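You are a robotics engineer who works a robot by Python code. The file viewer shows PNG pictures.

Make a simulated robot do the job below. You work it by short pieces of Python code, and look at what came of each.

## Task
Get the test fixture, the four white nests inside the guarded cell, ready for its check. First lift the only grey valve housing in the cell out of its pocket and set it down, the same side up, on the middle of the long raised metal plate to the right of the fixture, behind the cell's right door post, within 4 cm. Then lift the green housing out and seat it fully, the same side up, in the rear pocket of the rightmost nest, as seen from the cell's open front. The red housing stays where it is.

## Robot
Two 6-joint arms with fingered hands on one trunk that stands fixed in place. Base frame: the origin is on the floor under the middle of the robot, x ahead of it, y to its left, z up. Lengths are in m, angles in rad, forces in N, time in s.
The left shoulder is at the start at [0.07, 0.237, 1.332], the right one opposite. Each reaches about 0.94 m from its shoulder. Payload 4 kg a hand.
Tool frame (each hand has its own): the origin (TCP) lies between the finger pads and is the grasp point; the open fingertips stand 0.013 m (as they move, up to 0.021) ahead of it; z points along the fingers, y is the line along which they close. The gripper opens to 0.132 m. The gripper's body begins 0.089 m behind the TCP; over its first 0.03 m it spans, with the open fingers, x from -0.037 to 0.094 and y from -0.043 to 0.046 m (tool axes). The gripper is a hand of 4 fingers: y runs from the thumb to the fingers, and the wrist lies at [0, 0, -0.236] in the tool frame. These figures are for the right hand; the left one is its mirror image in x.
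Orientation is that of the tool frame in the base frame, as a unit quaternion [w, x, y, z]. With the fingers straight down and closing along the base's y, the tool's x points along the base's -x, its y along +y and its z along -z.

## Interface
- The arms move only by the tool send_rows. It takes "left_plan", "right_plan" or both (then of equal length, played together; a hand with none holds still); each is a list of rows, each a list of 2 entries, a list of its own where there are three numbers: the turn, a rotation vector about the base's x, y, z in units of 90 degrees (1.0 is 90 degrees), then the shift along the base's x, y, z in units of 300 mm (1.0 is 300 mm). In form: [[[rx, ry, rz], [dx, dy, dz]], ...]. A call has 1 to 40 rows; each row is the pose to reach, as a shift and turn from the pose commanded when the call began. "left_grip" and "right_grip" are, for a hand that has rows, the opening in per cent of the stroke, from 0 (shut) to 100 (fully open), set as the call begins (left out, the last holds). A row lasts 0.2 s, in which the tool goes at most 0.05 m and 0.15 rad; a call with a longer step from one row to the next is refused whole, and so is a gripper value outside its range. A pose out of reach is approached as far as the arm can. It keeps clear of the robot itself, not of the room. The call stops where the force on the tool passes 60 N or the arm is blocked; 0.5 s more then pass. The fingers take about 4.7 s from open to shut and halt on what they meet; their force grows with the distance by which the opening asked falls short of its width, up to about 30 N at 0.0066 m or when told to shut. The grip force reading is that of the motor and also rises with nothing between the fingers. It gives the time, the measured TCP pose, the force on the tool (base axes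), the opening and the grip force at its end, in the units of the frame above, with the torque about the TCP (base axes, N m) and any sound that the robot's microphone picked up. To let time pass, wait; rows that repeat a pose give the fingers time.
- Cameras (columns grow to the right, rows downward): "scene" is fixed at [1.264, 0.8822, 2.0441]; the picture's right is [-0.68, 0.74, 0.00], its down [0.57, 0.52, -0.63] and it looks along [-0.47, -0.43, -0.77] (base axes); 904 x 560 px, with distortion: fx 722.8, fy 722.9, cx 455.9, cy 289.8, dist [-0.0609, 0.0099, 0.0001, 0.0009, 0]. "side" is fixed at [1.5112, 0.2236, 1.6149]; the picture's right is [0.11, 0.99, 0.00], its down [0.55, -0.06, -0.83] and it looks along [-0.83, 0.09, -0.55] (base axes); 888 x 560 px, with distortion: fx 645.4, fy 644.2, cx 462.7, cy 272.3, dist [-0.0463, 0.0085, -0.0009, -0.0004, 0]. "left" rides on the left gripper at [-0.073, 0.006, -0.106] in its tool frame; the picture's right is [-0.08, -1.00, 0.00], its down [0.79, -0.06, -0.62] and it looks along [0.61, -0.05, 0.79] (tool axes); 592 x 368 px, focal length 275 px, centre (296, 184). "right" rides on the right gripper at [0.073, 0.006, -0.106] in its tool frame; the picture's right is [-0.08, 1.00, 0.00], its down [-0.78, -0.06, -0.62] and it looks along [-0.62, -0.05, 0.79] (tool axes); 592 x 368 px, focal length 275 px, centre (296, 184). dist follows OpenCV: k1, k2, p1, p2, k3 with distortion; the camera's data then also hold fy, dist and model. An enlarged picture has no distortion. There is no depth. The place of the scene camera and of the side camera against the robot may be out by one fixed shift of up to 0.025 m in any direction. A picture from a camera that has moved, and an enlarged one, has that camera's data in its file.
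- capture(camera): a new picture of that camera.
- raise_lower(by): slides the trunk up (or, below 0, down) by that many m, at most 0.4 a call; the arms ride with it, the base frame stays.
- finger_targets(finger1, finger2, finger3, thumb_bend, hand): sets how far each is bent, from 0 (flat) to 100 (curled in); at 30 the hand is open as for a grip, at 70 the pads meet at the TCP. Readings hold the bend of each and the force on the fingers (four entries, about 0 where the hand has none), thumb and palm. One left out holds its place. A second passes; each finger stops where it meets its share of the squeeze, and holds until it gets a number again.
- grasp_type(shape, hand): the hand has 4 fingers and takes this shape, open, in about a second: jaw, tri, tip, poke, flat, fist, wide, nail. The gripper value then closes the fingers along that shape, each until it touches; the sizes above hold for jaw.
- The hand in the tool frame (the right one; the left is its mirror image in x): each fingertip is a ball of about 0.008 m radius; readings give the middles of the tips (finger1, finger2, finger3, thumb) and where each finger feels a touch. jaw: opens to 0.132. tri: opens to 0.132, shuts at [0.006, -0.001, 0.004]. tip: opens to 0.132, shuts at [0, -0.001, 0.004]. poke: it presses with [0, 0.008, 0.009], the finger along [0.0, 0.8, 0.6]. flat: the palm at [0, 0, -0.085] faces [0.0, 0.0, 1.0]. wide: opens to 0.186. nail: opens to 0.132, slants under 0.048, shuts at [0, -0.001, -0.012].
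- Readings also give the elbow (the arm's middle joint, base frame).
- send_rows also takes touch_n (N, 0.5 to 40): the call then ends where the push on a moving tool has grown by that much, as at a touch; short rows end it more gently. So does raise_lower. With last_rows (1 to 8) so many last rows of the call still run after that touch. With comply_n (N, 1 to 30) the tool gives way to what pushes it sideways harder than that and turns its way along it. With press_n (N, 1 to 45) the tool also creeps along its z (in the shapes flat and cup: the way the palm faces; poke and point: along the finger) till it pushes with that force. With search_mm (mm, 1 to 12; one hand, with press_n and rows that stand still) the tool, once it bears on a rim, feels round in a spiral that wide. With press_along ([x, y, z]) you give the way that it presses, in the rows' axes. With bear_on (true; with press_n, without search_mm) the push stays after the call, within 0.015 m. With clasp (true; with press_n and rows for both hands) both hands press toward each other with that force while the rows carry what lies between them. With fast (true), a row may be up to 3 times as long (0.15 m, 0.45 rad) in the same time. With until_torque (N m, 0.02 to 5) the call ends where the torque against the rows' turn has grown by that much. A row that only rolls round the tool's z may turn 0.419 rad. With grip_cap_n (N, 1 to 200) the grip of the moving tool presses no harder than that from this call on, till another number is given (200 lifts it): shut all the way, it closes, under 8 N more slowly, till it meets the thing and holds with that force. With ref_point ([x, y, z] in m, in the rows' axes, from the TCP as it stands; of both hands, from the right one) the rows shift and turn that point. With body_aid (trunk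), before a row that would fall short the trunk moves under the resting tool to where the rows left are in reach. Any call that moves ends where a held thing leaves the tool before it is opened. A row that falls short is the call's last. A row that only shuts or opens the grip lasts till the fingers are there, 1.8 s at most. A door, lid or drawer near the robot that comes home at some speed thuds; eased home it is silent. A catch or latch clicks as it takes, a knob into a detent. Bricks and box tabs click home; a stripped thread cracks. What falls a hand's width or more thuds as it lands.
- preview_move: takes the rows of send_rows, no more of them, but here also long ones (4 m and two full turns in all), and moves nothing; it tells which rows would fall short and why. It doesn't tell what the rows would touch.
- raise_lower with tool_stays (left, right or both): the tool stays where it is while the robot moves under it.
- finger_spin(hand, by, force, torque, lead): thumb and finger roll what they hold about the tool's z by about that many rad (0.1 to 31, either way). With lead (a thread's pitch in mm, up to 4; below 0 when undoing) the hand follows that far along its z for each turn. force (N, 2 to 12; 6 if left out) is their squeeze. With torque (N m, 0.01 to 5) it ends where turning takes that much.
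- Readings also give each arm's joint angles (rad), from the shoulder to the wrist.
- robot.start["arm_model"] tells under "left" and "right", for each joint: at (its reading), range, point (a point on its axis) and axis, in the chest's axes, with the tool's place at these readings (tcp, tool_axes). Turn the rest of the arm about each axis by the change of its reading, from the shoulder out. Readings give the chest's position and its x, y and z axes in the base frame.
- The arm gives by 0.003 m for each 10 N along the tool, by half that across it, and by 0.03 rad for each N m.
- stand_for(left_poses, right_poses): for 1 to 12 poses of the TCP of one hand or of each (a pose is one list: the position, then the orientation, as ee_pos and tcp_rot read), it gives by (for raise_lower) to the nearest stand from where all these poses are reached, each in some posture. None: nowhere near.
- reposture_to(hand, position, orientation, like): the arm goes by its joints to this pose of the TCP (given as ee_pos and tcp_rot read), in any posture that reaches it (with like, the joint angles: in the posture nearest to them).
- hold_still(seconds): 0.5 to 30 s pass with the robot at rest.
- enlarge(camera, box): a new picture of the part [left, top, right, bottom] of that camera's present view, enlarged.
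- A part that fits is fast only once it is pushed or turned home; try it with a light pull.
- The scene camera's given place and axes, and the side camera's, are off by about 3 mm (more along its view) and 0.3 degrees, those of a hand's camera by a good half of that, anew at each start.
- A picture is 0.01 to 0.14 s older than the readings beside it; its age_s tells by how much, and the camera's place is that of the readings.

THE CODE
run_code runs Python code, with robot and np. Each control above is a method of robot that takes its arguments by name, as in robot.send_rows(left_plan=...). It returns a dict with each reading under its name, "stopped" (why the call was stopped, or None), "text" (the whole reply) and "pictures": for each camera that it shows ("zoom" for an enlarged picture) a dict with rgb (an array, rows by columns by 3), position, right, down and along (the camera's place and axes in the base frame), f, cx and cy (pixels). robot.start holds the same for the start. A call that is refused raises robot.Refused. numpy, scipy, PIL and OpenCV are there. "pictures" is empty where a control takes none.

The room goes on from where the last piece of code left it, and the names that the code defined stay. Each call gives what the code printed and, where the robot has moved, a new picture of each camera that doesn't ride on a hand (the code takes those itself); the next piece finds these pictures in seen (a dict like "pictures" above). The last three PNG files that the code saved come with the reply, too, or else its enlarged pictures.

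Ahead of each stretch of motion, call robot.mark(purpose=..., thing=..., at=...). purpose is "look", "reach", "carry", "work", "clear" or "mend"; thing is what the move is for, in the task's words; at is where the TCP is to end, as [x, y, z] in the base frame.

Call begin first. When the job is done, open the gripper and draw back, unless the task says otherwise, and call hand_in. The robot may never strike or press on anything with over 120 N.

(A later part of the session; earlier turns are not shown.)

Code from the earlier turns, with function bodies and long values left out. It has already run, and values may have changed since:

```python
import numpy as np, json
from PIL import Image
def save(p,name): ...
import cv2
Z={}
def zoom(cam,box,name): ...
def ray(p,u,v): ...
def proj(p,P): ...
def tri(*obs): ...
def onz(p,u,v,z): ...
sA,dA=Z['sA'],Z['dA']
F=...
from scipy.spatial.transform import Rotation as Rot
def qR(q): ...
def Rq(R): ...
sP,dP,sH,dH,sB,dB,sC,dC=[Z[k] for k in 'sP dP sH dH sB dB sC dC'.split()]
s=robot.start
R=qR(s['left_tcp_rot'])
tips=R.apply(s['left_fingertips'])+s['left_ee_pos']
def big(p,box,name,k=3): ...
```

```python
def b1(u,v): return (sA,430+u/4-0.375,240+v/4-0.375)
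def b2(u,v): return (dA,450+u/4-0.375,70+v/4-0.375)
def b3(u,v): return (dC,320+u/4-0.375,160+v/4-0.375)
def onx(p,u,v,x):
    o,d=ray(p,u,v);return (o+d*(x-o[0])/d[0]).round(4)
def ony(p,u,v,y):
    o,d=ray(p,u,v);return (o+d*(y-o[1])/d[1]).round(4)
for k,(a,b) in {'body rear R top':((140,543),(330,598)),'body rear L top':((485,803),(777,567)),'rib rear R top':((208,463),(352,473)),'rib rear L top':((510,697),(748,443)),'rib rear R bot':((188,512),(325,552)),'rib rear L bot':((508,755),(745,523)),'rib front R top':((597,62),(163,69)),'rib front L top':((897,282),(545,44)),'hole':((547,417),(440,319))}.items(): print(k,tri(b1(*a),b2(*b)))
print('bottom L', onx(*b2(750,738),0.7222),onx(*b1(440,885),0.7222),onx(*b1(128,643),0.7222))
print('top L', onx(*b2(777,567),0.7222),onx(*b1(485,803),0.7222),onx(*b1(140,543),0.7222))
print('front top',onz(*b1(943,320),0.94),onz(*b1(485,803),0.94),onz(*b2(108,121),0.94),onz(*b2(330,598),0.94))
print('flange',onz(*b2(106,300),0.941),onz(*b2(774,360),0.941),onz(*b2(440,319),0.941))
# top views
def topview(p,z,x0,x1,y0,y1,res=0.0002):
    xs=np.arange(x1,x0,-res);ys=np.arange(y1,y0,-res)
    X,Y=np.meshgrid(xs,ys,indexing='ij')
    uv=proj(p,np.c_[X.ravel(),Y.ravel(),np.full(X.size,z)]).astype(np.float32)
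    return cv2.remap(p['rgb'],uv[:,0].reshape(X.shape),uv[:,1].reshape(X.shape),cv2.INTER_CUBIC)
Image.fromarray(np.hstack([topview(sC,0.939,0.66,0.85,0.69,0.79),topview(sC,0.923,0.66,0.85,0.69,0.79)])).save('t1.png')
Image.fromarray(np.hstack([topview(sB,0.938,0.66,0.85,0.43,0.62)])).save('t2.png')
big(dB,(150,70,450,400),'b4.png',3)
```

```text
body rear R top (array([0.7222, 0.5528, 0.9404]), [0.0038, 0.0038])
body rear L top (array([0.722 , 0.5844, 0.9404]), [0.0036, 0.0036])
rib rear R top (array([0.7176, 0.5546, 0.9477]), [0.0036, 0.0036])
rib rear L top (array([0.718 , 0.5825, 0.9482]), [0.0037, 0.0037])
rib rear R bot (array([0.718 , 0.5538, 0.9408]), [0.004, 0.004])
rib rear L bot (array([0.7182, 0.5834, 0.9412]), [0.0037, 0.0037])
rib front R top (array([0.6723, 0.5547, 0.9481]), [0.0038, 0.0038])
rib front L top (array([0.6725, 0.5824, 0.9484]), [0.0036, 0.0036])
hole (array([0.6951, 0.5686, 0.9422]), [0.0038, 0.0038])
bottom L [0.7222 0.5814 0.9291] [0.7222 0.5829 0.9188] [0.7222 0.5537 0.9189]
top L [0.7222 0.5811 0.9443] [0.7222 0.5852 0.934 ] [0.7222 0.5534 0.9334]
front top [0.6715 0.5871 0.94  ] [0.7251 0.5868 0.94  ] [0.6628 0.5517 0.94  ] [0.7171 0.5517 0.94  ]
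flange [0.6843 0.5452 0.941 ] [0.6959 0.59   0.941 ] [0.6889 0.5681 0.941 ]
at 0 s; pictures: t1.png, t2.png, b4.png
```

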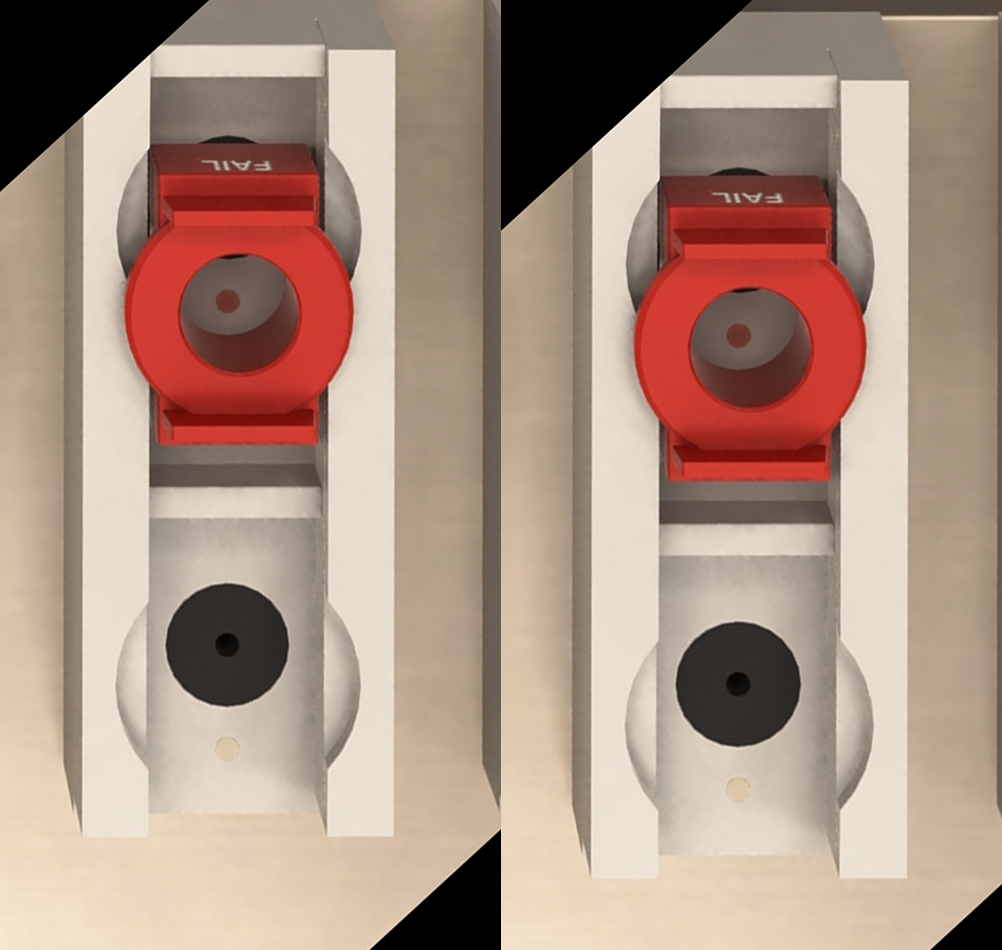

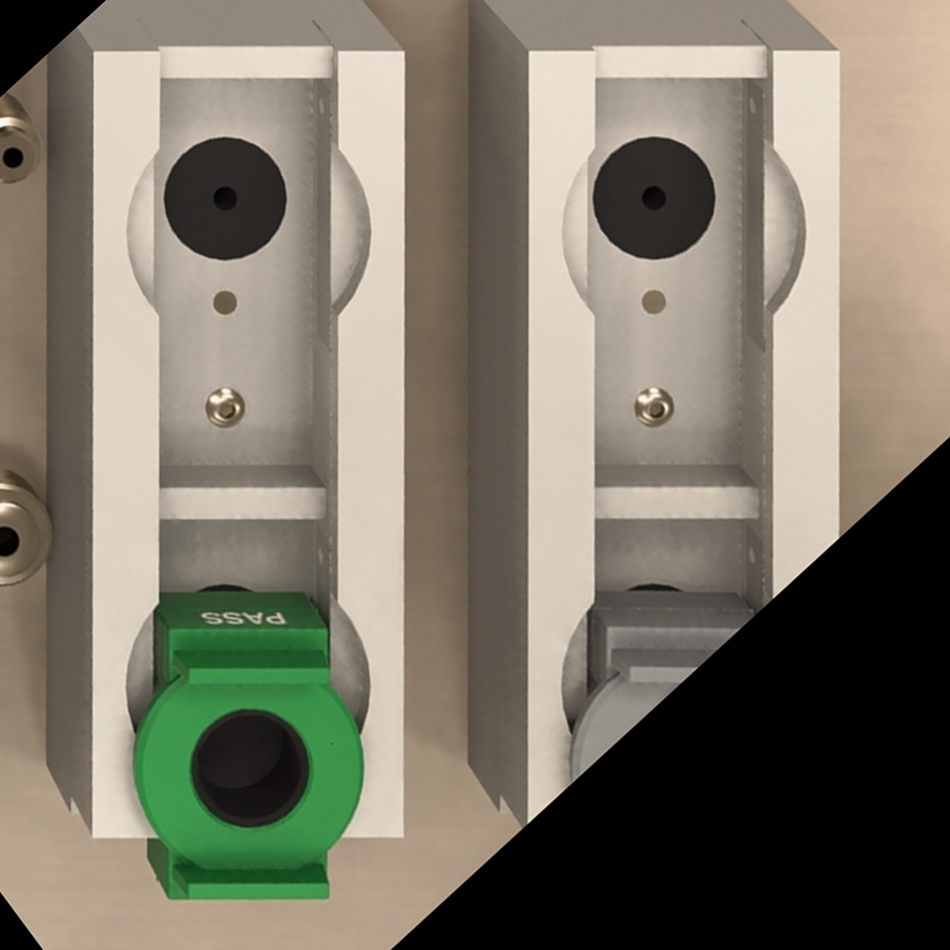

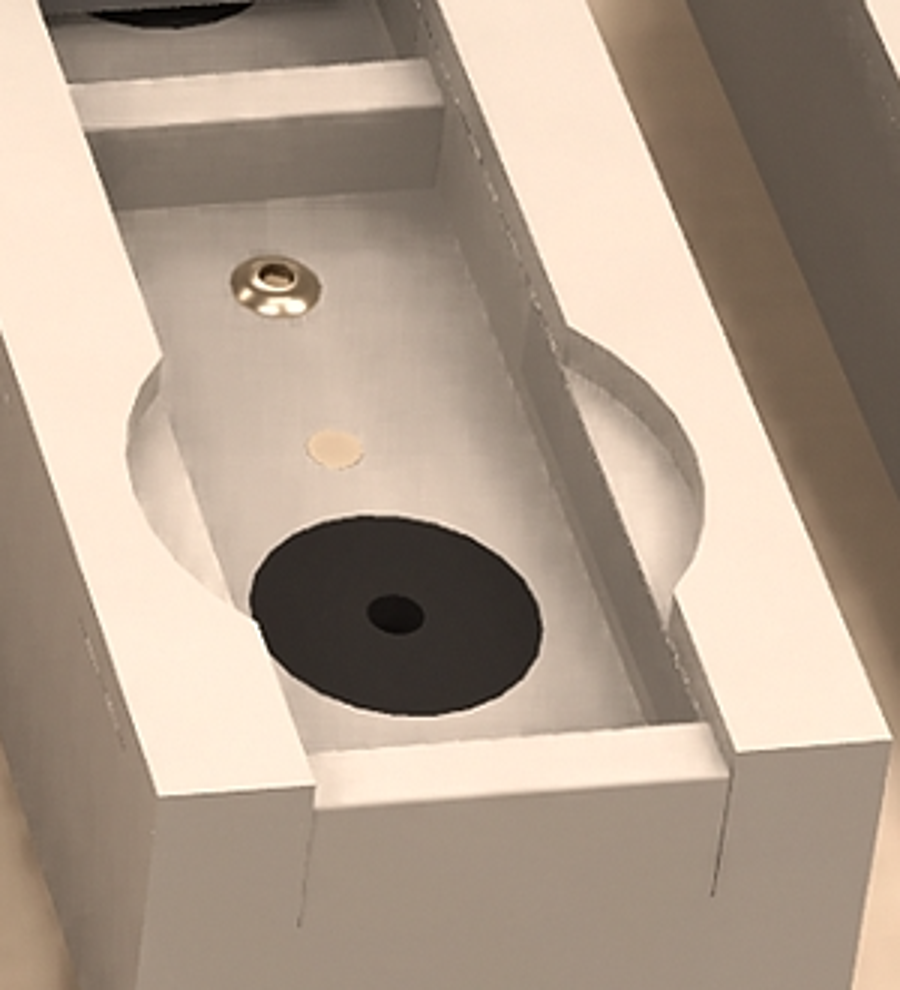

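```python
zoom('scene',[560,0,904,215],'sT')
zoom('scene',[230,0,680,300],'sU')
zoom('side',[0,0,520,330],'dU')
for uv in [(145,417),(241,515),(588,75),(686,149)]: print(onz(sP,*uv,0.9415))
```

```text
sT 2.52 times; it has an f, cx and cy of its own (564, 904, 3)
sU 1.85 times; it has an f, cx and cy of its own (564, 904, 3)
dU 1.66 times; it has an f, cx and cy of its own (562, 888, 3)
[1.0985 0.1318 0.9415]
[1.0987 0.2447 0.9415]
[0.6599 0.1319 0.9415]
[0.6612 0.2467 0.9415]
at 0 s; pictures: sT.png, sU.png, dU.png
```

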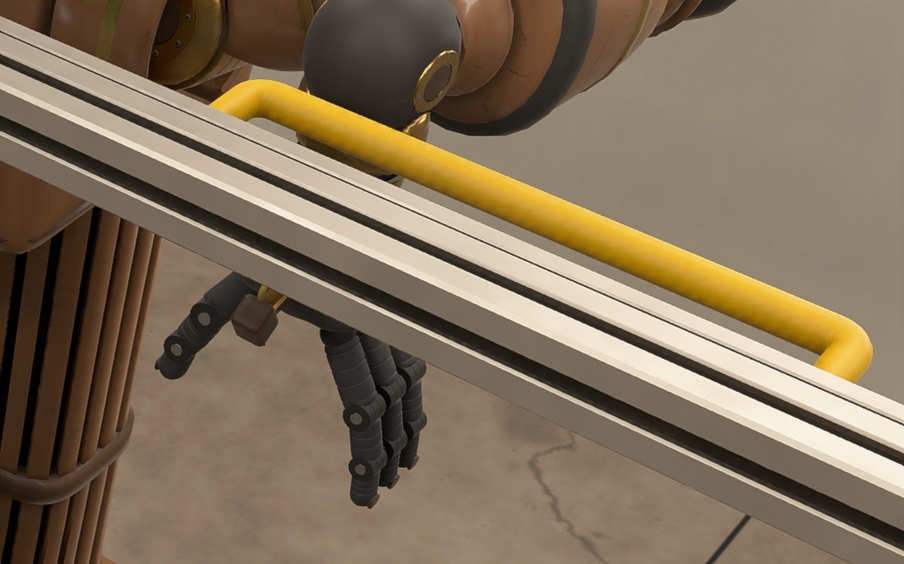

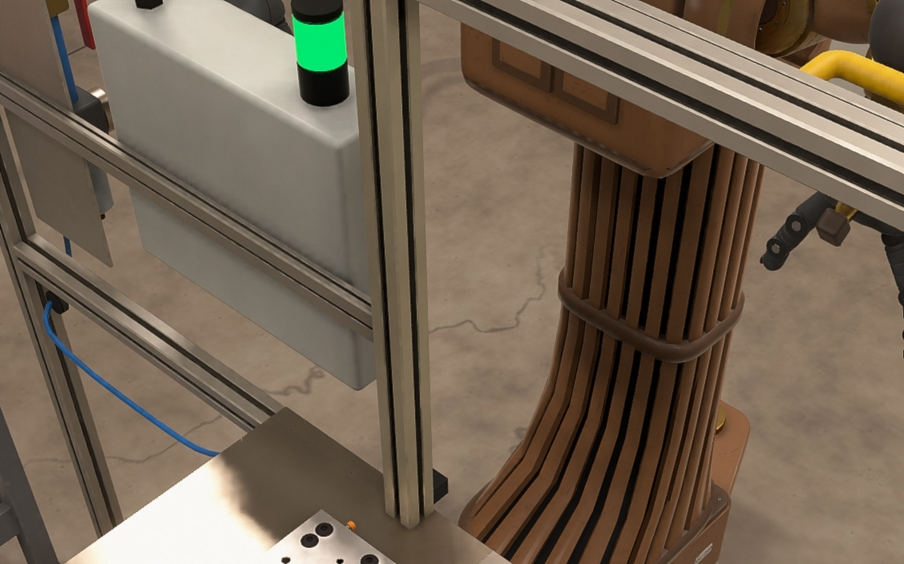

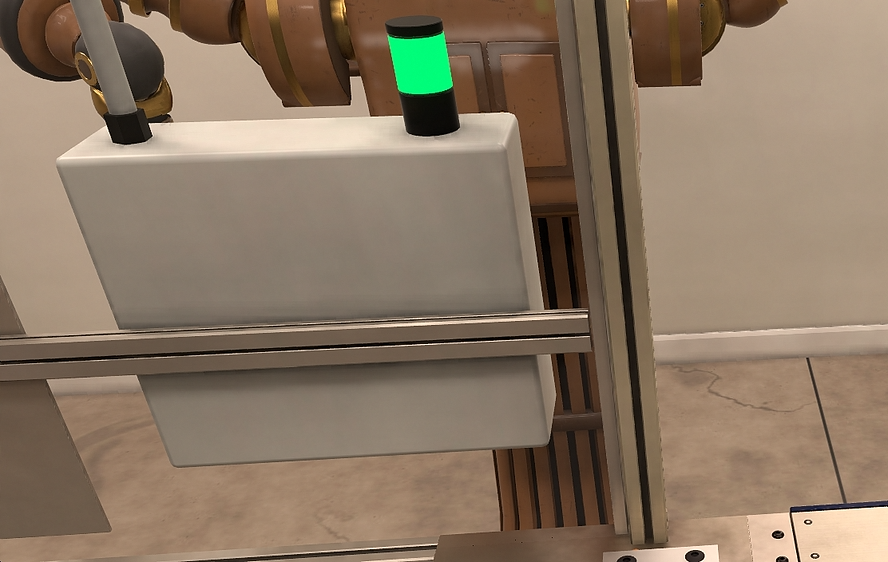

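```python
from scipy.optimize import least_squares
sT,sU,dU=Z['sT'],Z['sU'],Z['dU']
pairs=[]
for k in ['grey hole','green hole','rear pad1','screw1','screw2','dot1','n1 front right top corner','n2 front right top','n3 front right top']:
    a,b=F[k];pairs.append((k,(sA,*a),(dA,*b)))
for k,(a,b) in {'pfr':((588,75),(313,73)),'pfl':((686,149),(455,64)),'h1':((464.5,202),(339.5,207.5)),'h2':((490,223.5),(382.5,204.5)),'h3':((448,266),(392,254)),'h4':((426,329),(441,304)),'h5':((407,345.5),(443,326.5)),'h6':((264.5,393.5),(374,462)),'h7':((238,449),(415,520.5)),'h8':((189,423.5),(336.5,546.5)),'h9':((242,478),(453,536))}.items(): pairs.append((k,(sP,*a),(dP,*b)))
for k,(a,b) in {'red hole':((386,377),(448,253.5)),'n4 front pad':((533.5,212),(310,135)),'n3 rear pad':((89.5,240.5),(146,369.5)),'n4 dot':((575.5,160),(279,90))}.items(): pairs.append((k,(sC,*a),(dC,*b)))
for k,(a,b) in {'f1 dip':((527,453),(700,284)),'f1 pip':((519,350),(676,170)),'t dip':((162,213),(197,281)),'t pip':((218,152),(253,166))}.items(): pairs.append((k,(sH,*a),(dH,*b)))
known=[(tips[0],(sH,535,500),0.001),(tips[0],(dH,692,357),0.001),(tips[3],(sH,158,244),0.001),(tips[3],(dH,171,347),0.001)]
CAL=np.zeros(15)
def cal(p,c=None):
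    c=CAL if c is None else c
    if abs(p['position'][2]-2.0441)<1e-3: o=3
    elif abs(p['position'][2]-1.6149)<1e-3: o=9
    else: return p
    q=dict(p);R=Rot.from_rotvec(c[o+3:o+6])
    q['position']=p['position']+c[:3]+c[o:o+3]
    for a in('right','down','along'): q[a]=R.apply(np.array(p[a]))
    return q
def tri2(obs,c=None):
    A=np.zeros((3,3));b=np.zeros(3);R=[]
    for p,u,v in obs:
        o,d=ray(cal(p,c),u,v);M=np.eye(3)-np.outer(d,d);A+=M;b+=M@o;R.append((o,M))
    X=np.linalg.solve(A,b)
    return X,np.concatenate([M@(X-o) for o,M in R])
def res(c):
    r=[c[:3]/0.02,c[3:6]/0.003,c[6:9]/0.004,c[9:12]/0.003,c[12:15]/0.004]
    P={}
    for k,a,b in pairs:
        X,e=tri2((a,b),c);P[k]=X;r.append(e/0.0003)
    for grp in (['h%d'%i for i in range(1,10)]+['pfr','pfl'],['rear pad1','n4 front pad','n3 rear pad','dot1','n4 dot'],['grey hole','green hole','red hole']):
        z=np.array([P[k][2] for k in grp]);r.append((z-z.mean())/0.0004)
    for X,(p,u,v),sg in known:
        o,d=ray(cal(p,c),u,v);r.append(np.cross(d,X-o)/sg)
    return np.concatenate(r)
def fit():
    global CAL
    so=least_squares(res,CAL,x_scale=0.003);CAL=so.x;print('cost',so.cost,CAL.round(4))
fit()
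def T(*obs):
    X,e=tri2(obs);return X.round(4),round(float(np.linalg.norm(e)),4)
for k,a,b in pairs: print(k,T(a,b))
print('plate',[onz(cal(sP),*uv,T(*pairs[13][1:])[0][2]) for uv in [(145,417),(241,515),(588,75),(686,149)]])
print('post rear-left bottom',T((sU,410,529),(dU,664,543)))
print('post rear-right bottom',T((sU,386,514),(dU,630,544)))
print('post front-left',onz(cal(sU),434,512,0.897), 'black',onz(cal(sU),448,495,0.897))
print('box rear-left top',T((sU,335,148),(dU,506,150)),'rear right top',T((sU,92,8),(dU,58,160)),'rear left bot',T((sU,358,390),(dU,548,446)),'lamp',T((sU,324,90),(dU,432,127)))
print('box front-left top',onz(cal(dU),516,114,1.33))
for uv in [(0,160),(904,564),(100,75),(904,398)]:
    print('beam',[onx(cal(sT),*uv,x) for x in (0.55,0.6)])
print('beam at post',ony(cal(sU),419,2,0.185))
for uv in [(255,95),(850,335)]:
    print('handle',[onx(cal(sT),*uv,x) for x in (0.47,0.5,0.52)])
```

```text
cost 10.212578030285126 [ 0.0057 -0.0052 -0.0084 -0.0005  0.0001  0.0001 -0.0077 -0.0005  0.0019
  0.0006 -0.0002 -0.0003  0.0004 -0.0003 -0.001 ]
grey hole (array([0.7082, 0.4718, 0.9422]), 0.0001)
green hole (array([0.7079, 0.5587, 0.9419]), 0.0002)
rear pad1 (array([0.8129, 0.4714, 0.9226]), 0.0)
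screw1 (array([0.7709, 0.4712, 0.9239]), 0.0)
screw2 (array([0.7709, 0.5581, 0.9241]), 0.0)
dot1 (array([0.792 , 0.4714, 0.9228]), 0.0)
n1 front right top corner (array([0.6926, 0.4406, 0.9386]), 0.0003)
n2 front right top (array([0.6923, 0.5274, 0.9383]), 0.0)
n3 front right top (array([0.6926, 0.6122, 0.9385]), 0.0002)
pfr (array([0.6733, 0.125 , 0.9499]), 0.0)
pfl (array([0.6745, 0.2387, 0.9499]), 0.0006)
h1 (array([0.8287, 0.149 , 0.9501]), 0.0002)
h2 (array([0.8292, 0.1792, 0.9502]), 0.0001)
h3 (array([0.8769, 0.1852, 0.9496]), 0.0001)
h4 (array([0.9249, 0.2162, 0.95  ]), 0.0)
h5 (array([0.9434, 0.2167, 0.9497]), 0.0)
h6 (array([1.0385, 0.1728, 0.95  ]), 0.0002)
h7 (array([1.0783, 0.1952, 0.95  ]), 0.0001)
h8 (array([1.0892, 0.1527, 0.9497]), 0.0002)
h9 (array([1.09  , 0.2156, 0.95  ]), 0.0001)
red hole (array([0.7981, 0.7293, 0.9425]), 0.0)
n4 front pad (array([0.7228, 0.729 , 0.9227]), 0.0001)
n3 rear pad (array([0.8131, 0.6429, 0.9229]), 0.0001)
n4 dot (array([0.702 , 0.7289, 0.9228]), 0.0001)
f1 dip (array([0.4417, 0.5978, 1.3252]), 0.0002)
f1 pip (array([0.442 , 0.5862, 1.3568]), 0.0003)
t dip (array([0.4196, 0.4566, 1.3245]), 0.0003)
t pip (array([0.4205, 0.4707, 1.3557]), 0.0001)
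plate [array([1.1073, 0.1254, 0.9496]), array([1.1074, 0.2377, 0.9496]), array([0.6731, 0.1248, 0.9496]), array([0.6747, 0.2389, 0.9496])]
post rear-left bottom (array([0.5985, 0.1831, 0.8986]), 0.0004)
post rear-right bottom (array([0.6009, 0.1478, 0.9008]), 0.0022)
post front-left [0.5614 0.185  0.897 ] black [0.532  0.1792 0.897 ]
box rear-left top (array([0.5614, 0.0708, 1.3174]), 0.0025) rear right top (array([ 0.5538, -0.3037,  1.3168]), 0.0009) rear left bot (array([0.5568, 0.0686, 1.0056]), 0.0024) lamp (array([ 5.0710e-01, -1.0000e-04,  1.3234e+00]), 0.0016)
box front-left top [0.5    0.0761 1.33  ]
beam [array([0.55  , 0.3976, 1.4932]), array([0.6   , 0.4309, 1.5309])]
beam [array([0.55  , 0.8637, 1.5037]), array([0.6   , 0.8647, 1.5407])]
beam [array([0.55  , 0.4496, 1.5619]), array([0.6   , 0.4793, 1.5949])]
beam [array([0.55  , 0.8307, 1.5725]), array([0.6   , 0.8339, 1.6047])]
beam at post [0.5629 0.185  1.5028]
handle [array([0.47  , 0.4937, 1.5336]), array([0.5   , 0.5081, 1.5525]), array([0.52  , 0.5177, 1.565 ])]
handle [array([0.47  , 0.794 , 1.5384]), array([0.5   , 0.7971, 1.557 ]), array([0.52  , 0.7992, 1.5695])]
at 0 s; pictures: none, as the robot has not moved
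```

```python
AM=robot.start['arm_model']['left']
AT=np.array(AM['at']);PT=np.array(AM['point']);AX=np.array(AM['axis']);RNG=np.array(AM['range'])
R0=Rot.from_matrix(np.array(AM['tool_axes']).T)
def fk(q,h):
    R=Rot.identity();t=np.zeros(3);pts=[]
    for i in range(7):
        pts.append(R.apply(PT[i])+t)
        if i==2: continue
        Ri=Rot.from_rotvec(AX[i]/np.linalg.norm(AX[i])*(q[i]-AT[i]))
        t=t+R.apply(PT[i]-Ri.apply(PT[i]));R=R*Ri
    o=np.array([0.001,0,h])
    return R.apply(AM['tcp'])+t+o,R*R0,np.array(pts)+o
idx=[0,1,3,4,5,6]
def ik(P,R,h,q0):
    def f(x):
        q=np.zeros(7);q[idx]=x;p,r,_=fk(q,h);return np.r_[p-P,0.3*(r*R.inv()).as_rotvec()]
    x0=np.clip(np.array(q0)[idx],RNG[idx,0]+1e-3,RNG[idx,1]-1e-3)
    so=least_squares(f,x0,bounds=(RNG[idx,0],RNG[idx,1]));q=np.zeros(7);q[idx]=so.x
    return q,np.linalg.norm(so.fun)
def ikall(P,R,h,n=25):
    out=[];rg=np.random.default_rng(0)
    for _ in range(n):
        q,e=ik(P,R,h,rg.uniform(RNG[:,0],RNG[:,1]))
        if e<1e-4 and not any(np.abs(q-o).max()<0.02 for o in out): out.append(q)
    return out
for q4 in (0.035,0.1,0.2,0.3,0.4,0.5,0.6,0.7,0.8,1.0):
    q=AT.copy();q[3]=q4;p=fk(q,0)[2];print(q4,np.linalg.norm(p[5]-p[1]).round(4))
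RB=Rot.from_matrix(np.array([[0,1,0],[1,0,0],[0,0,-1.]]).T) # tool y along base +x
def ori(delta,beta,gamma=0,yaw=0):
    # beta>0: wrist to +y ; delta,gamma>0: wrist toward robot
    e=lambda a,d:Rot.from_euler(a,d,degrees=True)
    return e('z',yaw)*e('y',-delta)*e('x',-beta)*e('y',-gamma)*RB
print(ori(10,30).apply([0,0,-1]),ori(10,30).apply([0,1,0]))
for nm,P,R,h in [('grey',[0.684,0.472,0.945],ori(8,42,5),1.12),('plate',[0.872,0.176,0.975],ori(8,42,5,25),1.12),('green',[0.684,0.559,0.945],ori(8,-15,5),1.15),('seat',[0.789,0.471,0.942],ori(8,-15,5),1.15)]:
    W=np.array(P)+R.apply([0,0,-0.236]);print(nm,W.round(3),np.linalg.norm(W-[0.0707,0.2367,h]).round(3))
    for q in ikall(np.array(P),R,h): print('   ',q.round(2),fk(q,h)[2][3].round(3))
    print(robot.stand_for(left_poses=[list(P)+Rq(R)])['text'])
```

```text
0.035 0.7009
0.1 0.7022
0.2 0.7027
0.3 0.7014
0.4 0.6984
0.5 0.6937
0.6 0.6872
0.7 0.679
0.8 0.6691
1.0 0.6443
[-0.15038373  0.5         0.85286853] [ 9.84807753e-01 -1.11022302e-16  1.73648178e-01]
grey [0.639 0.629 1.115] 0.691
    [ 1.24  0.63  0.    0.54 -2.14  1.95  2.84] [0.355 0.448 1.056]
    [ 1.24  0.63  0.    0.54  1.   -1.95 -0.3 ] [0.355 0.448 1.055]
by: None
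plate [0.765 0.3   1.145] 0.698
    [ 1.4   0.09  0.    0.42 -2.51  1.36 -2.8 ] [0.428 0.27  1.09 ]
    [ 1.4   0.09  0.    0.42  0.63 -1.36  0.34] [0.428 0.27  1.09 ]
by: None
green [0.632 0.498 1.167] 0.619
    [ 0.97  0.52  0.    1.16  0.14 -1.88 -0.33] [0.344 0.416 1.   ]
by: -0.1
seat [0.737 0.41  1.164] 0.689
    [ 1.3   0.27  0.    0.58 -0.13 -1.6  -0.26] [0.412 0.331 1.087]
by: None
at 0 s; pictures: scene, side
```

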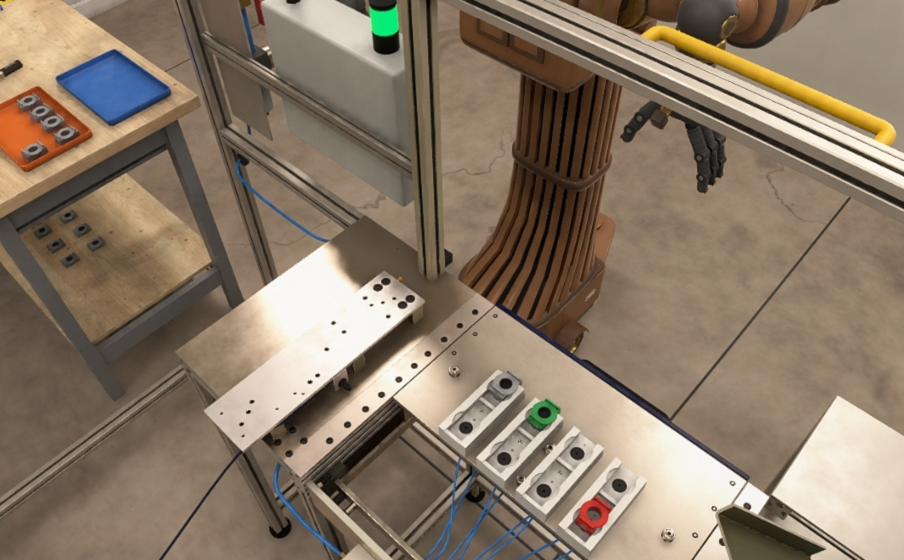

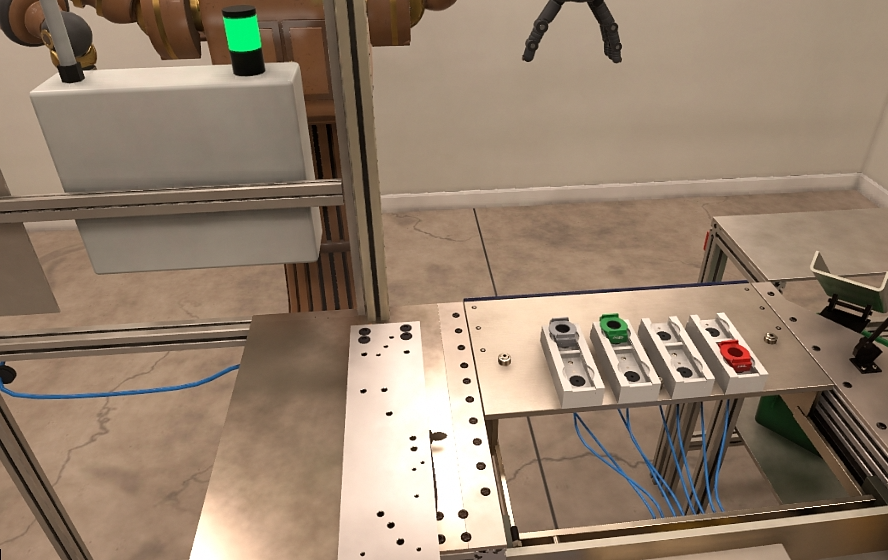

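```python
R=ori(8,-15,5)
for x in (0.72,0.74,0.75,0.76,0.77,0.78):
    P=[x,0.471,0.942];W=np.array(P)+R.apply([0,0,-0.236])
    print(x,np.linalg.norm((W-[0.0707,0.2367,0])[:2]).round(3),robot.stand_for(left_poses=[list(P)+Rq(R)])['text'])
cur=robot.start
CP=np.array(cur['left_ee_pos']);CR=qR(cur['left_tcp_rot'])
def row(P,R): return [[float(a) for a in (R*CR.inv()).as_rotvec()/(np.pi/2)],[float(a) for a in (np.array(P)-CP)/0.3]]
for x in (0.74,0.77,0.789,0.80):
    print(x,robot.preview_move(left_plan=[row([x,0.471,1.11],R)])['text'])
```

```text
0.72 0.622 by: -0.1
0.74 0.641 by: -0.1
0.75 0.651 by: -0.1
0.76 0.661 by: -0.1
0.77 0.67 by: None
0.78 0.68 by: None
0.74 left hand would fall short: row 1 (row 1: joint 2 at its end (1 is at the shoulder); short by 0.19 m and 0.785 rad; another posture of the arm reaches the last pose; with body_aid the robot looks for a place from which the rows are in reach)
left fingertips at the last pose, as now bent (base frame): [[0.813, 0.448, 1.116], [0.812, 0.47, 1.122], [0.811, 0.492, 1.128], [0.665, 0.473, 1.089]]
0.77 left hand would fall short: row 1 (row 1: joint 2 at its end (1 is at the shoulder); short by 0.219 m and 0.838 rad; another posture of the arm reaches the last pose; with body_aid the robot looks for a place from which the rows are in reach)
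left fingertips at the last pose, as now bent (base frame): [[0.843, 0.448, 1.116], [0.842, 0.47, 1.122], [0.841, 0.492, 1.128], [0.695, 0.473, 1.089]]
0.789 left hand would fall short: row 1 (row 1: joint 2 at its end (1 is at the shoulder); short by 0.24 m and 0.89 rad; another posture of the arm reaches the last pose; with body_aid the robot looks for a place from which the rows are in reach)
left fingertips at the last pose, as now bent (base frame): [[0.862, 0.448, 1.116], [0.861, 0.47, 1.122], [0.86, 0.492, 1.128], [0.714, 0.473, 1.089]]
0.8 left hand would fall short: row 1 (row 1: joint 2 at its end (1 is at the shoulder); short by 0.251 m and 0.908 rad; another posture of the arm reaches the last pose; with body_aid the robot looks for a place from which the rows are in reach)
left fingertips at the last pose, as now bent (base frame): [[0.873, 0.448, 1.116], [0.872, 0.47, 1.122], [0.871, 0.492, 1.128], [0.725, 0.473, 1.089]]
at 0 s; pictures: scene, side
```

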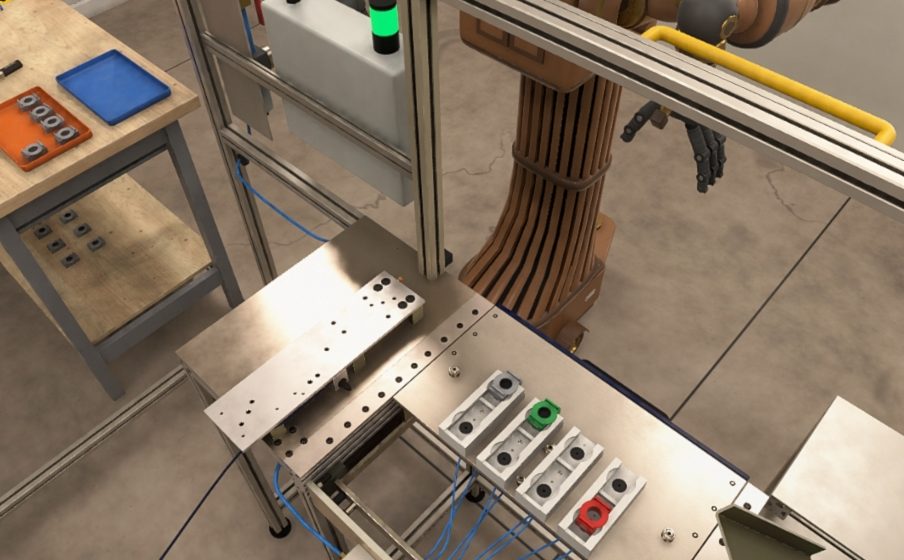

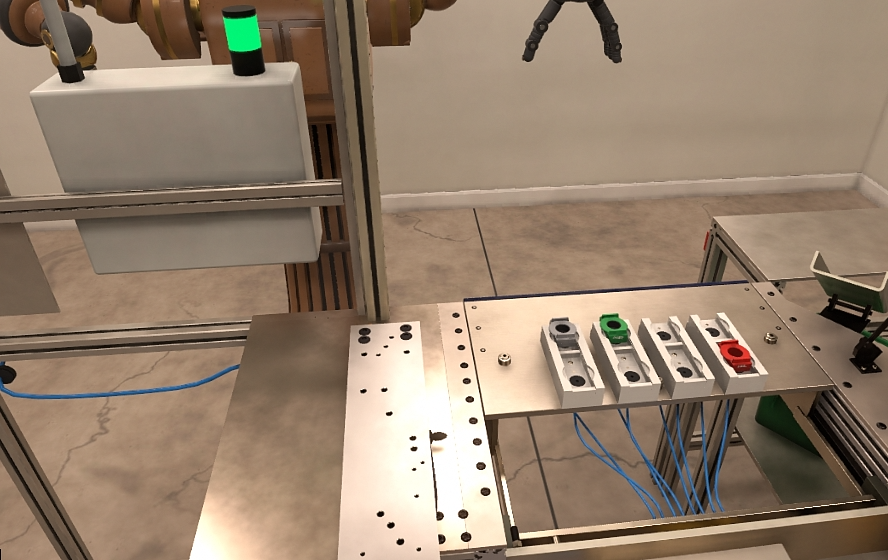

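```python
def show(r,keys=('stopped','time','left_ee_pos','left_tcp_rot','left_force','left_ft_torque','left_grip_width','left_grip_force','left_bend','left_finger forces','left_fingertips','left_joint angles','left_elbow','chest position')):
    global cur
    cur=r
    for k in keys: print(k,r.get(k))
    for k in r:
        if k not in robot.start and k not in('pictures','text'): print('+',k,r[k])
robot.mark(purpose='reach',thing='grey valve housing',at=[0.684,0.468,0.945])
r=robot.raise_lower(by=-0.195);print(r['stopped'],r['chest position'],r['right_force'],r['left_force'])
r=robot.grasp_type(shape='tip',hand='left');show(r)
print(r['text'])
```

```text
None [-0.0014, 0.0012, 1.1375] [-0.2, -0.5, 0.4] [-0.3, -0.4, 0.8]
stopped None
time 3.8
left_ee_pos [0.4081, 0.5268, 1.112]
left_tcp_rot [0.0, 0.0, 1.0, 0.0]
left_force [0.1, -0.3, 0.4]
left_ft_torque [0.0, 0.0, -0.01]
left_grip_width 0.1318
left_grip_force 0.0
left_bend [3.0, 30.0, 3.0, 26.0]
left_finger forces [0.0, 0.0, 0.1, 0.0, 0.0, 0.0]
left_fingertips [[-0.0233, 0.1009, -0.0109], [-0.0002, 0.0739, 0.0048], [0.0227, 0.101, -0.0113], [-0.0007, -0.0757, 0.004]]
left_joint angles [0.201, 2.019, 0.0, 1.768, -1.094, 1.684, -1.393]
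left_elbow [0.0706, 0.5587, 1.2966]
chest position [-0.0013, 0.001, 1.1374]
time: 3.8
left_ee_pos: [0.4081, 0.5268, 1.112]
left_tcp_rot: [0.0, 0.0, 1.0, 0.0]
left_force: [0.1, -0.3, 0.4]
left_ft_torque: [0.0, 0.0, -0.01]
left_grip_width: 0.1318
left_grip_force: 0.0
left_shape: tip
left_bend: [3.0, 30.0, 3.0, 26.0]
left_finger forces: [0.0, 0.0, 0.1, 0.0, 0.0, 0.0]
left_fingertips: [[-0.0233, 0.1009, -0.0109], [-0.0002, 0.0739, 0.0048], [0.0227, 0.101, -0.0113], [-0.0007, -0.0757, 0.004]]
left_joint angles: [0.201, 2.019, 0.0, 1.768, -1.094, 1.684, -1.393]
left_elbow: [0.0706, 0.5587, 1.2966]
right_ee_pos: [0.3315, -0.3313, 0.9167]
right_tcp_rot: [-0.001, 0.0, 1.0, 0.0]
right_force: [0.0, -0.1, 1.1]
right_ft_torque: [0.03, 0.03, -0.02]
right_grip_width: 0.1317
right_grip_force: 0.1
right_shape: jaw
right_bend: [30.0, 30.0, 30.0, 30.0]
right_finger forces: [0.0, 0.0, 0.0, 0.1, 0.0, 0.1]
right_fingertips: [[0.0232, 0.0736, 0.0057], [0.0008, 0.0745, 0.0051], [-0.0233, 0.0744, 0.0046], [0.0005, -0.0751, 0.0034]]
right_joint angles: [-0.079, 1.934, 0.0, 2.506, -1.414, 1.234, 2.492]
right_elbow: [0.1149, -0.5734, 1.2632]
trunk travel left (down, up): [-0.62, 0.32]
chest position: [-0.0013, 0.001, 1.1374]
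chest axes: [[1.0, -0.0001, -0.0002], [0.0001, 1.0, 0.0], [0.0002, 0.0, 1.0]]
at 4 s; pictures: scene, side
```

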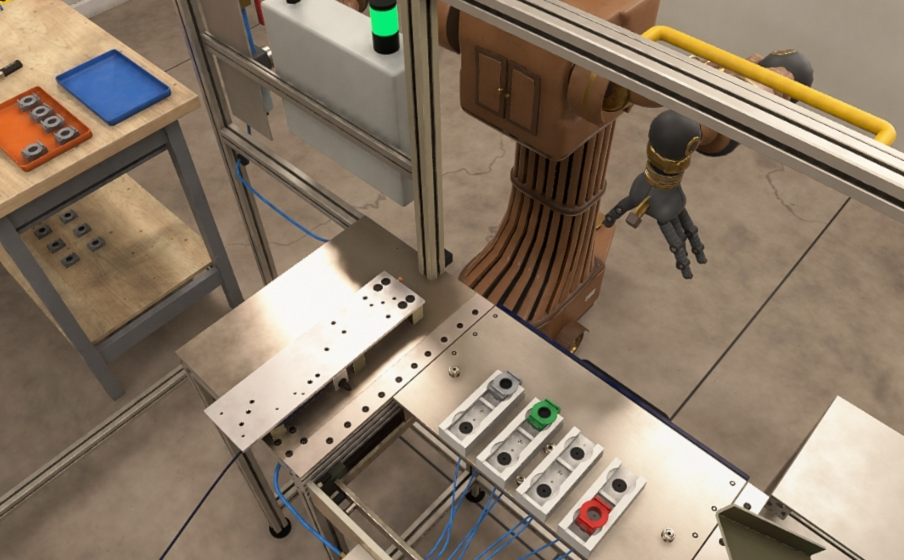

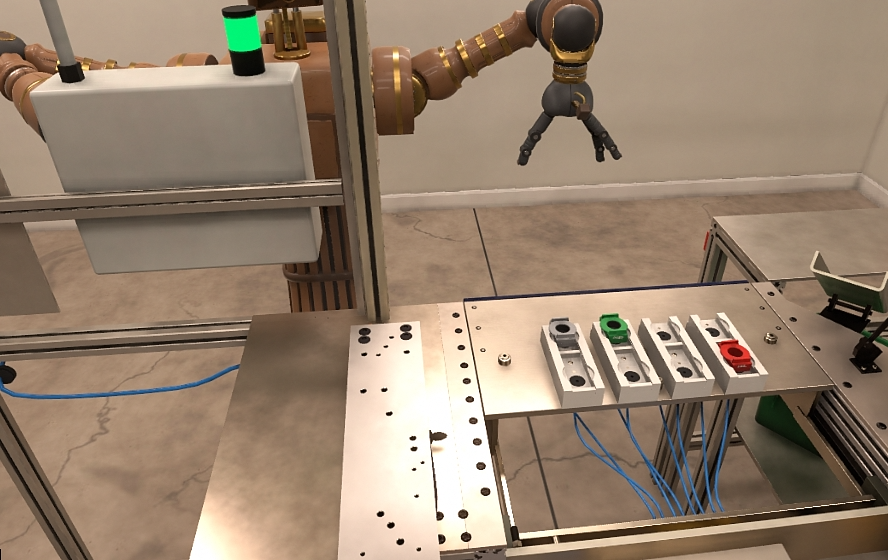

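```python
zoom('side',[500,85,648,178],'dH2')
zoom('scene',[580,190,730,284],'sH2')
zoom('scene',[560,20,860,210],'sT2')
H=1.1374
q0=np.array(cur['left_joint angles'])
Rg=ori(8.5,-45,5)
Pg=np.array([0.684,0.475,1.02])
sols=ikall(Pg,Rg,H,40)
for q1 in sols:
    print(q1.round(2))
    p0=fk(q0,H)[0]
    for t in np.linspace(0,1,11):
        p,R,pts=fk(q0+(q1-q0)*t,H);d=(Pg-p0)/np.linalg.norm(Pg-p0);e=p-p0
        print('  ',round(t,1),p.round(3),'wrist',pts[5].round(3),'elbow',pts[3].round(3),'dev',np.linalg.norm(e-d*np.clip(e@d,0,np.linalg.norm(Pg-p0))).round(3))
```

```text
dH2 5.94 times; it has an f, cx and cy of its own (562, 888, 3)
sH2 5.94 times; it has an f, cx and cy of its own (564, 904, 3)
sT2 2.86 times; it has an f, cx and cy of its own (564, 904, 3)
[0.96 0.16 0.   1.41 2.44 1.91 2.65]
   0.0 [0.408 0.527 1.113] wrist [0.408 0.527 1.349] elbow [0.07  0.56  1.296] dev 0.0
   0.1 [0.403 0.441 1.119] wrist [0.406 0.56  1.323] elbow [0.075 0.583 1.236] dev 0.086
   0.2 [0.388 0.38  1.172] wrist [0.413 0.583 1.292] elbow [0.091 0.594 1.174] dev 0.16
   0.3 [0.363 0.367 1.247] wrist [0.427 0.594 1.258] elbow [0.115 0.593 1.115] dev 0.214
   0.4 [0.334 0.406 1.311] wrist [0.45  0.592 1.224] elbow [0.148 0.58  1.062] dev 0.244
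   0.5 [0.318 0.485 1.339] wrist [0.48  0.577 1.194] elbow [0.187 0.555 1.016] dev 0.247
   0.6 [0.331 0.576 1.317] wrist [0.515 0.549 1.17 ] elbow [0.23  0.519 0.981] dev 0.223
   0.7 [0.385 0.644 1.251] wrist [0.552 0.506 1.156] elbow [0.274 0.473 0.958] dev 0.182
   0.8 [0.474 0.658 1.161] wrist [0.587 0.451 1.153] elbow [0.315 0.419 0.947] dev 0.153
   0.9 [0.584 0.602 1.076] wrist [0.618 0.384 1.161] elbow [0.351 0.359 0.948] dev 0.107
   1.0 [0.684 0.475 1.02 ] wrist [0.639 0.309 1.182] elbow [0.378 0.295 0.96 ] dev 0.0
[ 0.96  0.16  0.    1.41 -0.7  -1.91 -0.49]
   0.0 [0.408 0.527 1.113] wrist [0.408 0.527 1.349] elbow [0.07  0.56  1.296] dev 0.0
   0.1 [0.505 0.495 1.118] wrist [0.406 0.56  1.323] elbow [0.075 0.583 1.236] dev 0.04
   0.2 [0.586 0.477 1.171] wrist [0.413 0.583 1.292] elbow [0.091 0.594 1.174] dev 0.114
   0.3 [0.639 0.49  1.244] wrist [0.427 0.594 1.258] elbow [0.115 0.593 1.115] dev 0.198
   0.4 [0.664 0.535 1.306] wrist [0.45  0.592 1.224] elbow [0.148 0.58  1.062] dev 0.268
   0.5 [0.67  0.599 1.333] wrist [0.48  0.577 1.194] elbow [0.187 0.555 1.016] dev 0.31
   0.6 [0.67  0.658 1.312] wrist [0.515 0.548 1.17 ] elbow [0.23  0.518 0.981] dev 0.316
   0.7 [0.673 0.687 1.248] wrist [0.552 0.506 1.156] elbow [0.274 0.473 0.958] dev 0.288
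   0.8 [0.683 0.667 1.161] wrist [0.587 0.451 1.153] elbow [0.315 0.419 0.947] dev 0.225
   0.9 [0.69  0.593 1.078] wrist [0.618 0.384 1.161] elbow [0.351 0.359 0.948] dev 0.127
   1.0 [0.684 0.475 1.02 ] wrist [0.639 0.309 1.182] elbow [0.378 0.295 0.96 ] dev 0.0
at 4 s; pictures: dH2.png, sH2.png, sT2.png
```

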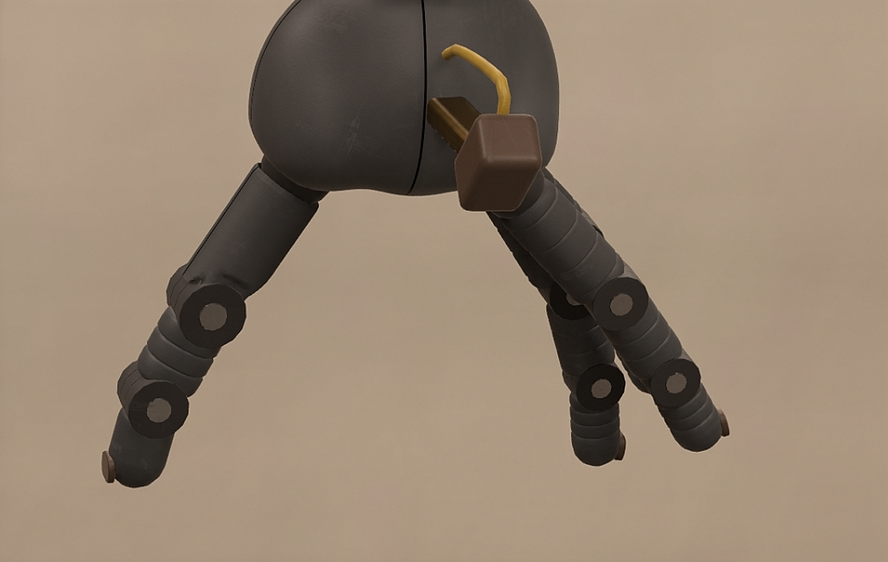

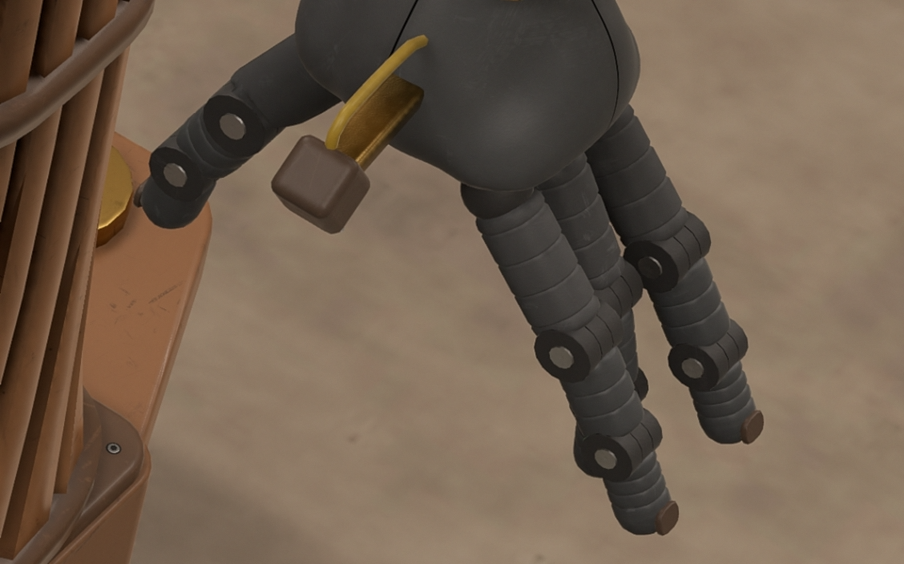

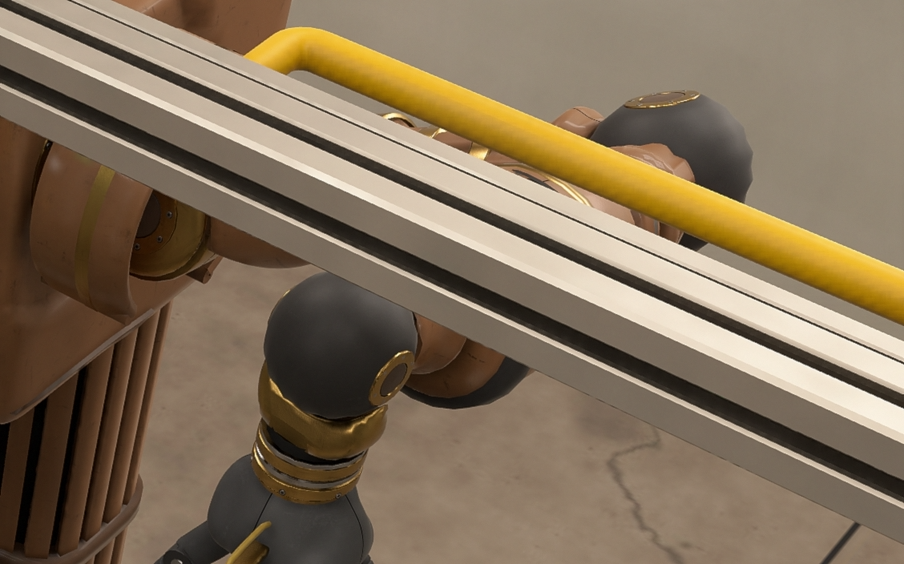

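```python
sH2,dH2=Z['sH2'],Z['dH2']
def tipsW(r=None):
    r=r or cur; return qR(r['left_tcp_rot']).apply(r['left_fingertips'])+r['left_ee_pos']
t2=tipsW();print(proj(cal(sH2),t2).round(0),proj(cal(dH2),t2).round(0))
for k,(a,b) in {'f1 dip':((605,459),(676,383)),'f1 pip':((561,357),(622,304)),'t dip':((175,175),(158,410)),'t pip':((232,125),(212,316))}.items():
    print(k,T((sH2,*a),(dH2,*b)))
Pg=np.array([0.684,0.475,1.0])
qg,e=ik(Pg,Rg,H,sols[1]);print(qg,e)
def pathstat(qa,qb):
    ps=np.array([fk(qa+(qb-qa)*t,H)[0] for t in np.linspace(0,1,9)])
    d=ps[-1]-ps[0];L=np.linalg.norm(d);d/=L;e=ps-ps[0]
    return np.linalg.norm(np.diff(ps,axis=0),axis=1).sum(),np.linalg.norm(e-np.outer(np.clip(e@d,0,L),d),axis=1).max(),ps
for qm in ([0.6,1.1,0,1.3,-0.8,-0.6,-0.8],[0.7,1.0,0,1.2,-0.6,-0.9,-0.7],[0.75,0.9,0,1.2,-0.6,-0.9,-0.7],[0.5,1.0,0,1.4,-0.6,-0.6,-0.7],[0.6,0.8,0,1.4,-0.6,-0.7,-0.7],[0.6,0.6,0,1.45,-0.6,-0.8,-0.6],[0.7,0.4,0,1.45,-0.6,-1.0,-0.6],[0.55,0.4,0,1.65,-0.6,-1.0,-0.6]):
    qm=np.array(qm);L,dv,ps=pathstat(q0,qm);pts=fk(qm,H)[2]
    print(qm,round(L,3),round(dv,3),ps[-1].round(3),'zmax',ps[:,2].max().round(2),'total',round(L+np.linalg.norm(ps[-1]-Pg),3),'wrist',pts[5].round(2),'elbow',pts[3].round(2))
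```

```text
[[653. 508.]
 [600. 450.]
 [739. 416.]
 [170. 201.]] [[702. 424.]
 [591. 444.]
 [659. 366.]
 [131. 463.]]
f1 dip (array([0.4419, 0.6136, 1.1414]), 0.0)
f1 pip (array([0.4425, 0.5929, 1.1682]), 0.0002)
t dip (array([0.4197, 0.4563, 1.1303]), 0.0001)
t pip (array([0.4207, 0.4711, 1.161 ]), 0.0003)
[ 0.91917873  0.16261144  0.          1.41220871 -0.6895166  -1.89315766
 -0.46524   ] 7.737495547289264e-11
[ 0.6  1.1  0.   1.3 -0.8 -0.6 -0.8] 0.614 0.188 [0.607 0.834 1.266] zmax 1.33 total 1.068 wrist [0.48 0.66 1.16] elbow [0.19 0.56 1.02]
[ 0.7  1.   0.   1.2 -0.6 -0.9 -0.7] 0.74 0.243 [0.581 0.888 1.183] zmax 1.34 total 1.204 wrist [0.51 0.67 1.14] elbow [0.22 0.54 1.01]
[ 0.75  0.9   0.    1.2  -0.6  -0.9  -0.7 ] 0.725 0.234 [0.622 0.856 1.162] zmax 1.34 total 1.143 wrist [0.53 0.64 1.14] elbow [0.25 0.52 1.  ]
[ 0.5  1.   0.   1.4 -0.6 -0.6 -0.7] 0.59 0.186 [0.663 0.773 1.171] zmax 1.27 total 0.934 wrist [0.5  0.61 1.1 ] elbow [0.19 0.54 0.98]
[ 0.6  0.8  0.   1.4 -0.6 -0.7 -0.7] 0.6 0.182 [0.701 0.728 1.136] zmax 1.27 total 0.888 wrist [0.55 0.56 1.09] elbow [0.24 0.49 0.95]
[ 0.6   0.6   0.    1.45 -0.6  -0.8  -0.6 ] 0.604 0.177 [0.738 0.649 1.071] zmax 1.24 total 0.799 wrist [0.57 0.48 1.05] elbow [0.26 0.44 0.91]
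[ 0.7   0.4   0.    1.45 -0.6  -1.   -0.6 ] 0.652 0.193 [0.766 0.577 1.047] zmax 1.25 total 0.791 wrist [0.61 0.4  1.07] elbow [0.31 0.38 0.91]
[ 0.55  0.4   0.    1.65 -0.6  -1.   -0.6 ] 0.611 0.181 [0.735 0.541 1.039] zmax 1.23 total 0.703 wrist [0.56 0.38 1.05] elbow [0.27 0.38 0.87]
at 4 s; pictures: none, as the robot has not moved
```

```python
from scipy.optimize import minimize
def mk(x):
    q=np.zeros(7);q[idx]=x;return q
def cost(x):
    q=mk(x);L,dv,ps=pathstat(q0,q);p,R,pts=fk(q,H)
    return np.linalg.norm(p-[0.69,0.49,1.04])*2+0.15*(R*Rg.inv()).magnitude()+0.3*L+200*max(0,dv-0.18)**2*10+1000*max(0,1.04-p[2])**2+1000*max(0,0.33-pts[5][1])**2+1000*max(0,1.06-pts[5][2])**2
so=minimize(cost,np.array([0.55,0.4,1.65,-0.6,-1.,-0.6]),method='SLSQP',options={'maxiter':40})
qm=mk(so.x);print(qm.round(3),pathstat(q0,qm)[:2])
for t in np.linspace(0,1,11):
    p,R,pts=fk(q0+(qm-q0)*t,H);print(p.round(3),pts[5].round(3),pts[3].round(3))
Pm,Rm,_=fk(qm,H);print((Rm*Rg.inv()).magnitude(),(Rm.apply(cur['left_fingertips'])+Pm).round(3))
```

```text
[ 0.459  0.333  0.     1.879 -0.608 -1.129 -0.364] (np.float64(0.604950733414763), np.float64(0.1807110388010777))
[0.408 0.527 1.113] [0.408 0.527 1.349] [0.07  0.56  1.296]
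[0.479 0.481 1.088] [0.413 0.543 1.307] [0.079 0.581 1.241]
[0.543 0.435 1.097] [0.422 0.549 1.264] [0.091 0.593 1.184]
[0.595 0.403 1.129] [0.432 0.547 1.223] [0.106 0.594 1.126]
[0.633 0.393 1.171] [0.445 0.536 1.183] [0.125 0.586 1.07 ]
[0.659 0.407 1.208] [0.458 0.517 1.147] [0.145 0.567 1.017]
[0.675 0.439 1.227] [0.473 0.49  1.116] [0.167 0.54  0.969]
[0.685 0.476 1.218] [0.486 0.457 1.092] [0.189 0.503 0.927]
[0.691 0.505 1.181] [0.499 0.418 1.073] [0.211 0.459 0.892]
[0.694 0.513 1.119] [0.51  0.375 1.062] [0.231 0.409 0.866]
[0.692 0.49  1.046] [0.518 0.33  1.059] [0.249 0.354 0.848]
0.8562263905118078 [[0.752 0.411 1.077]
 [0.74  0.447 1.082]
 [0.738 0.429 1.117]
 [0.649 0.538 1.006]]
at 4 s; pictures: none, as the robot has not moved
```

```python
r=robot.finger_targets(finger2=35,thumb_bend=66,hand='left');print(r['left_bend'],r['left_fingertips'],r['left_grip_width'])
try:
    r=robot.reposture_to(hand='left',position=[float(a) for a in Pm],orientation=Rq(Rm),like=[float(a) for a in qm])
except robot.Refused as ex: print('refused',ex)
show(r)
l=robot.capture(camera='left')['pictures']['left'];save(l,'l1.png')
```

```text
[2.0, 35.0, 2.0, 66.0] [[-0.0231, 0.1016, -0.0121], [-0.0008, 0.0654, 0.0053], [0.0234, 0.1024, -0.0121], [-0.0003, -0.0312, 0.0101]] 0.1217
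refused it found no way there; nothing moved
stopped None
time 5.1
left_ee_pos [0.4081, 0.5268, 1.1119]
left_tcp_rot [0.0, 0.0, 1.0, 0.0]
left_force [-0.1, -0.9, -0.6]
left_ft_torque [0.0, -0.01, -0.02]
left_grip_width 0.1217
left_grip_force 0.1
left_bend [2.0, 35.0, 2.0, 66.0]
left_finger forces [0.1, 0.0, 0.1, 0.1, 0.0, 0.0]
left_fingertips [[-0.0231, 0.1016, -0.0121], [-0.0008, 0.0654, 0.0053], [0.0234, 0.1024, -0.0121], [-0.0003, -0.0312, 0.0101]]
left_joint angles [0.201, 2.018, 0.0, 1.768, -1.096, 1.684, -1.393]
left_elbow [0.0706, 0.5587, 1.2966]
chest position [-0.0013, 0.001, 1.1374]
+ left_mean force [0.2, 0.13, -0.08]
+ right_mean force [-0.16, -0.01, 0.18]
at 5 s; pictures: scene, side, l1.png
```

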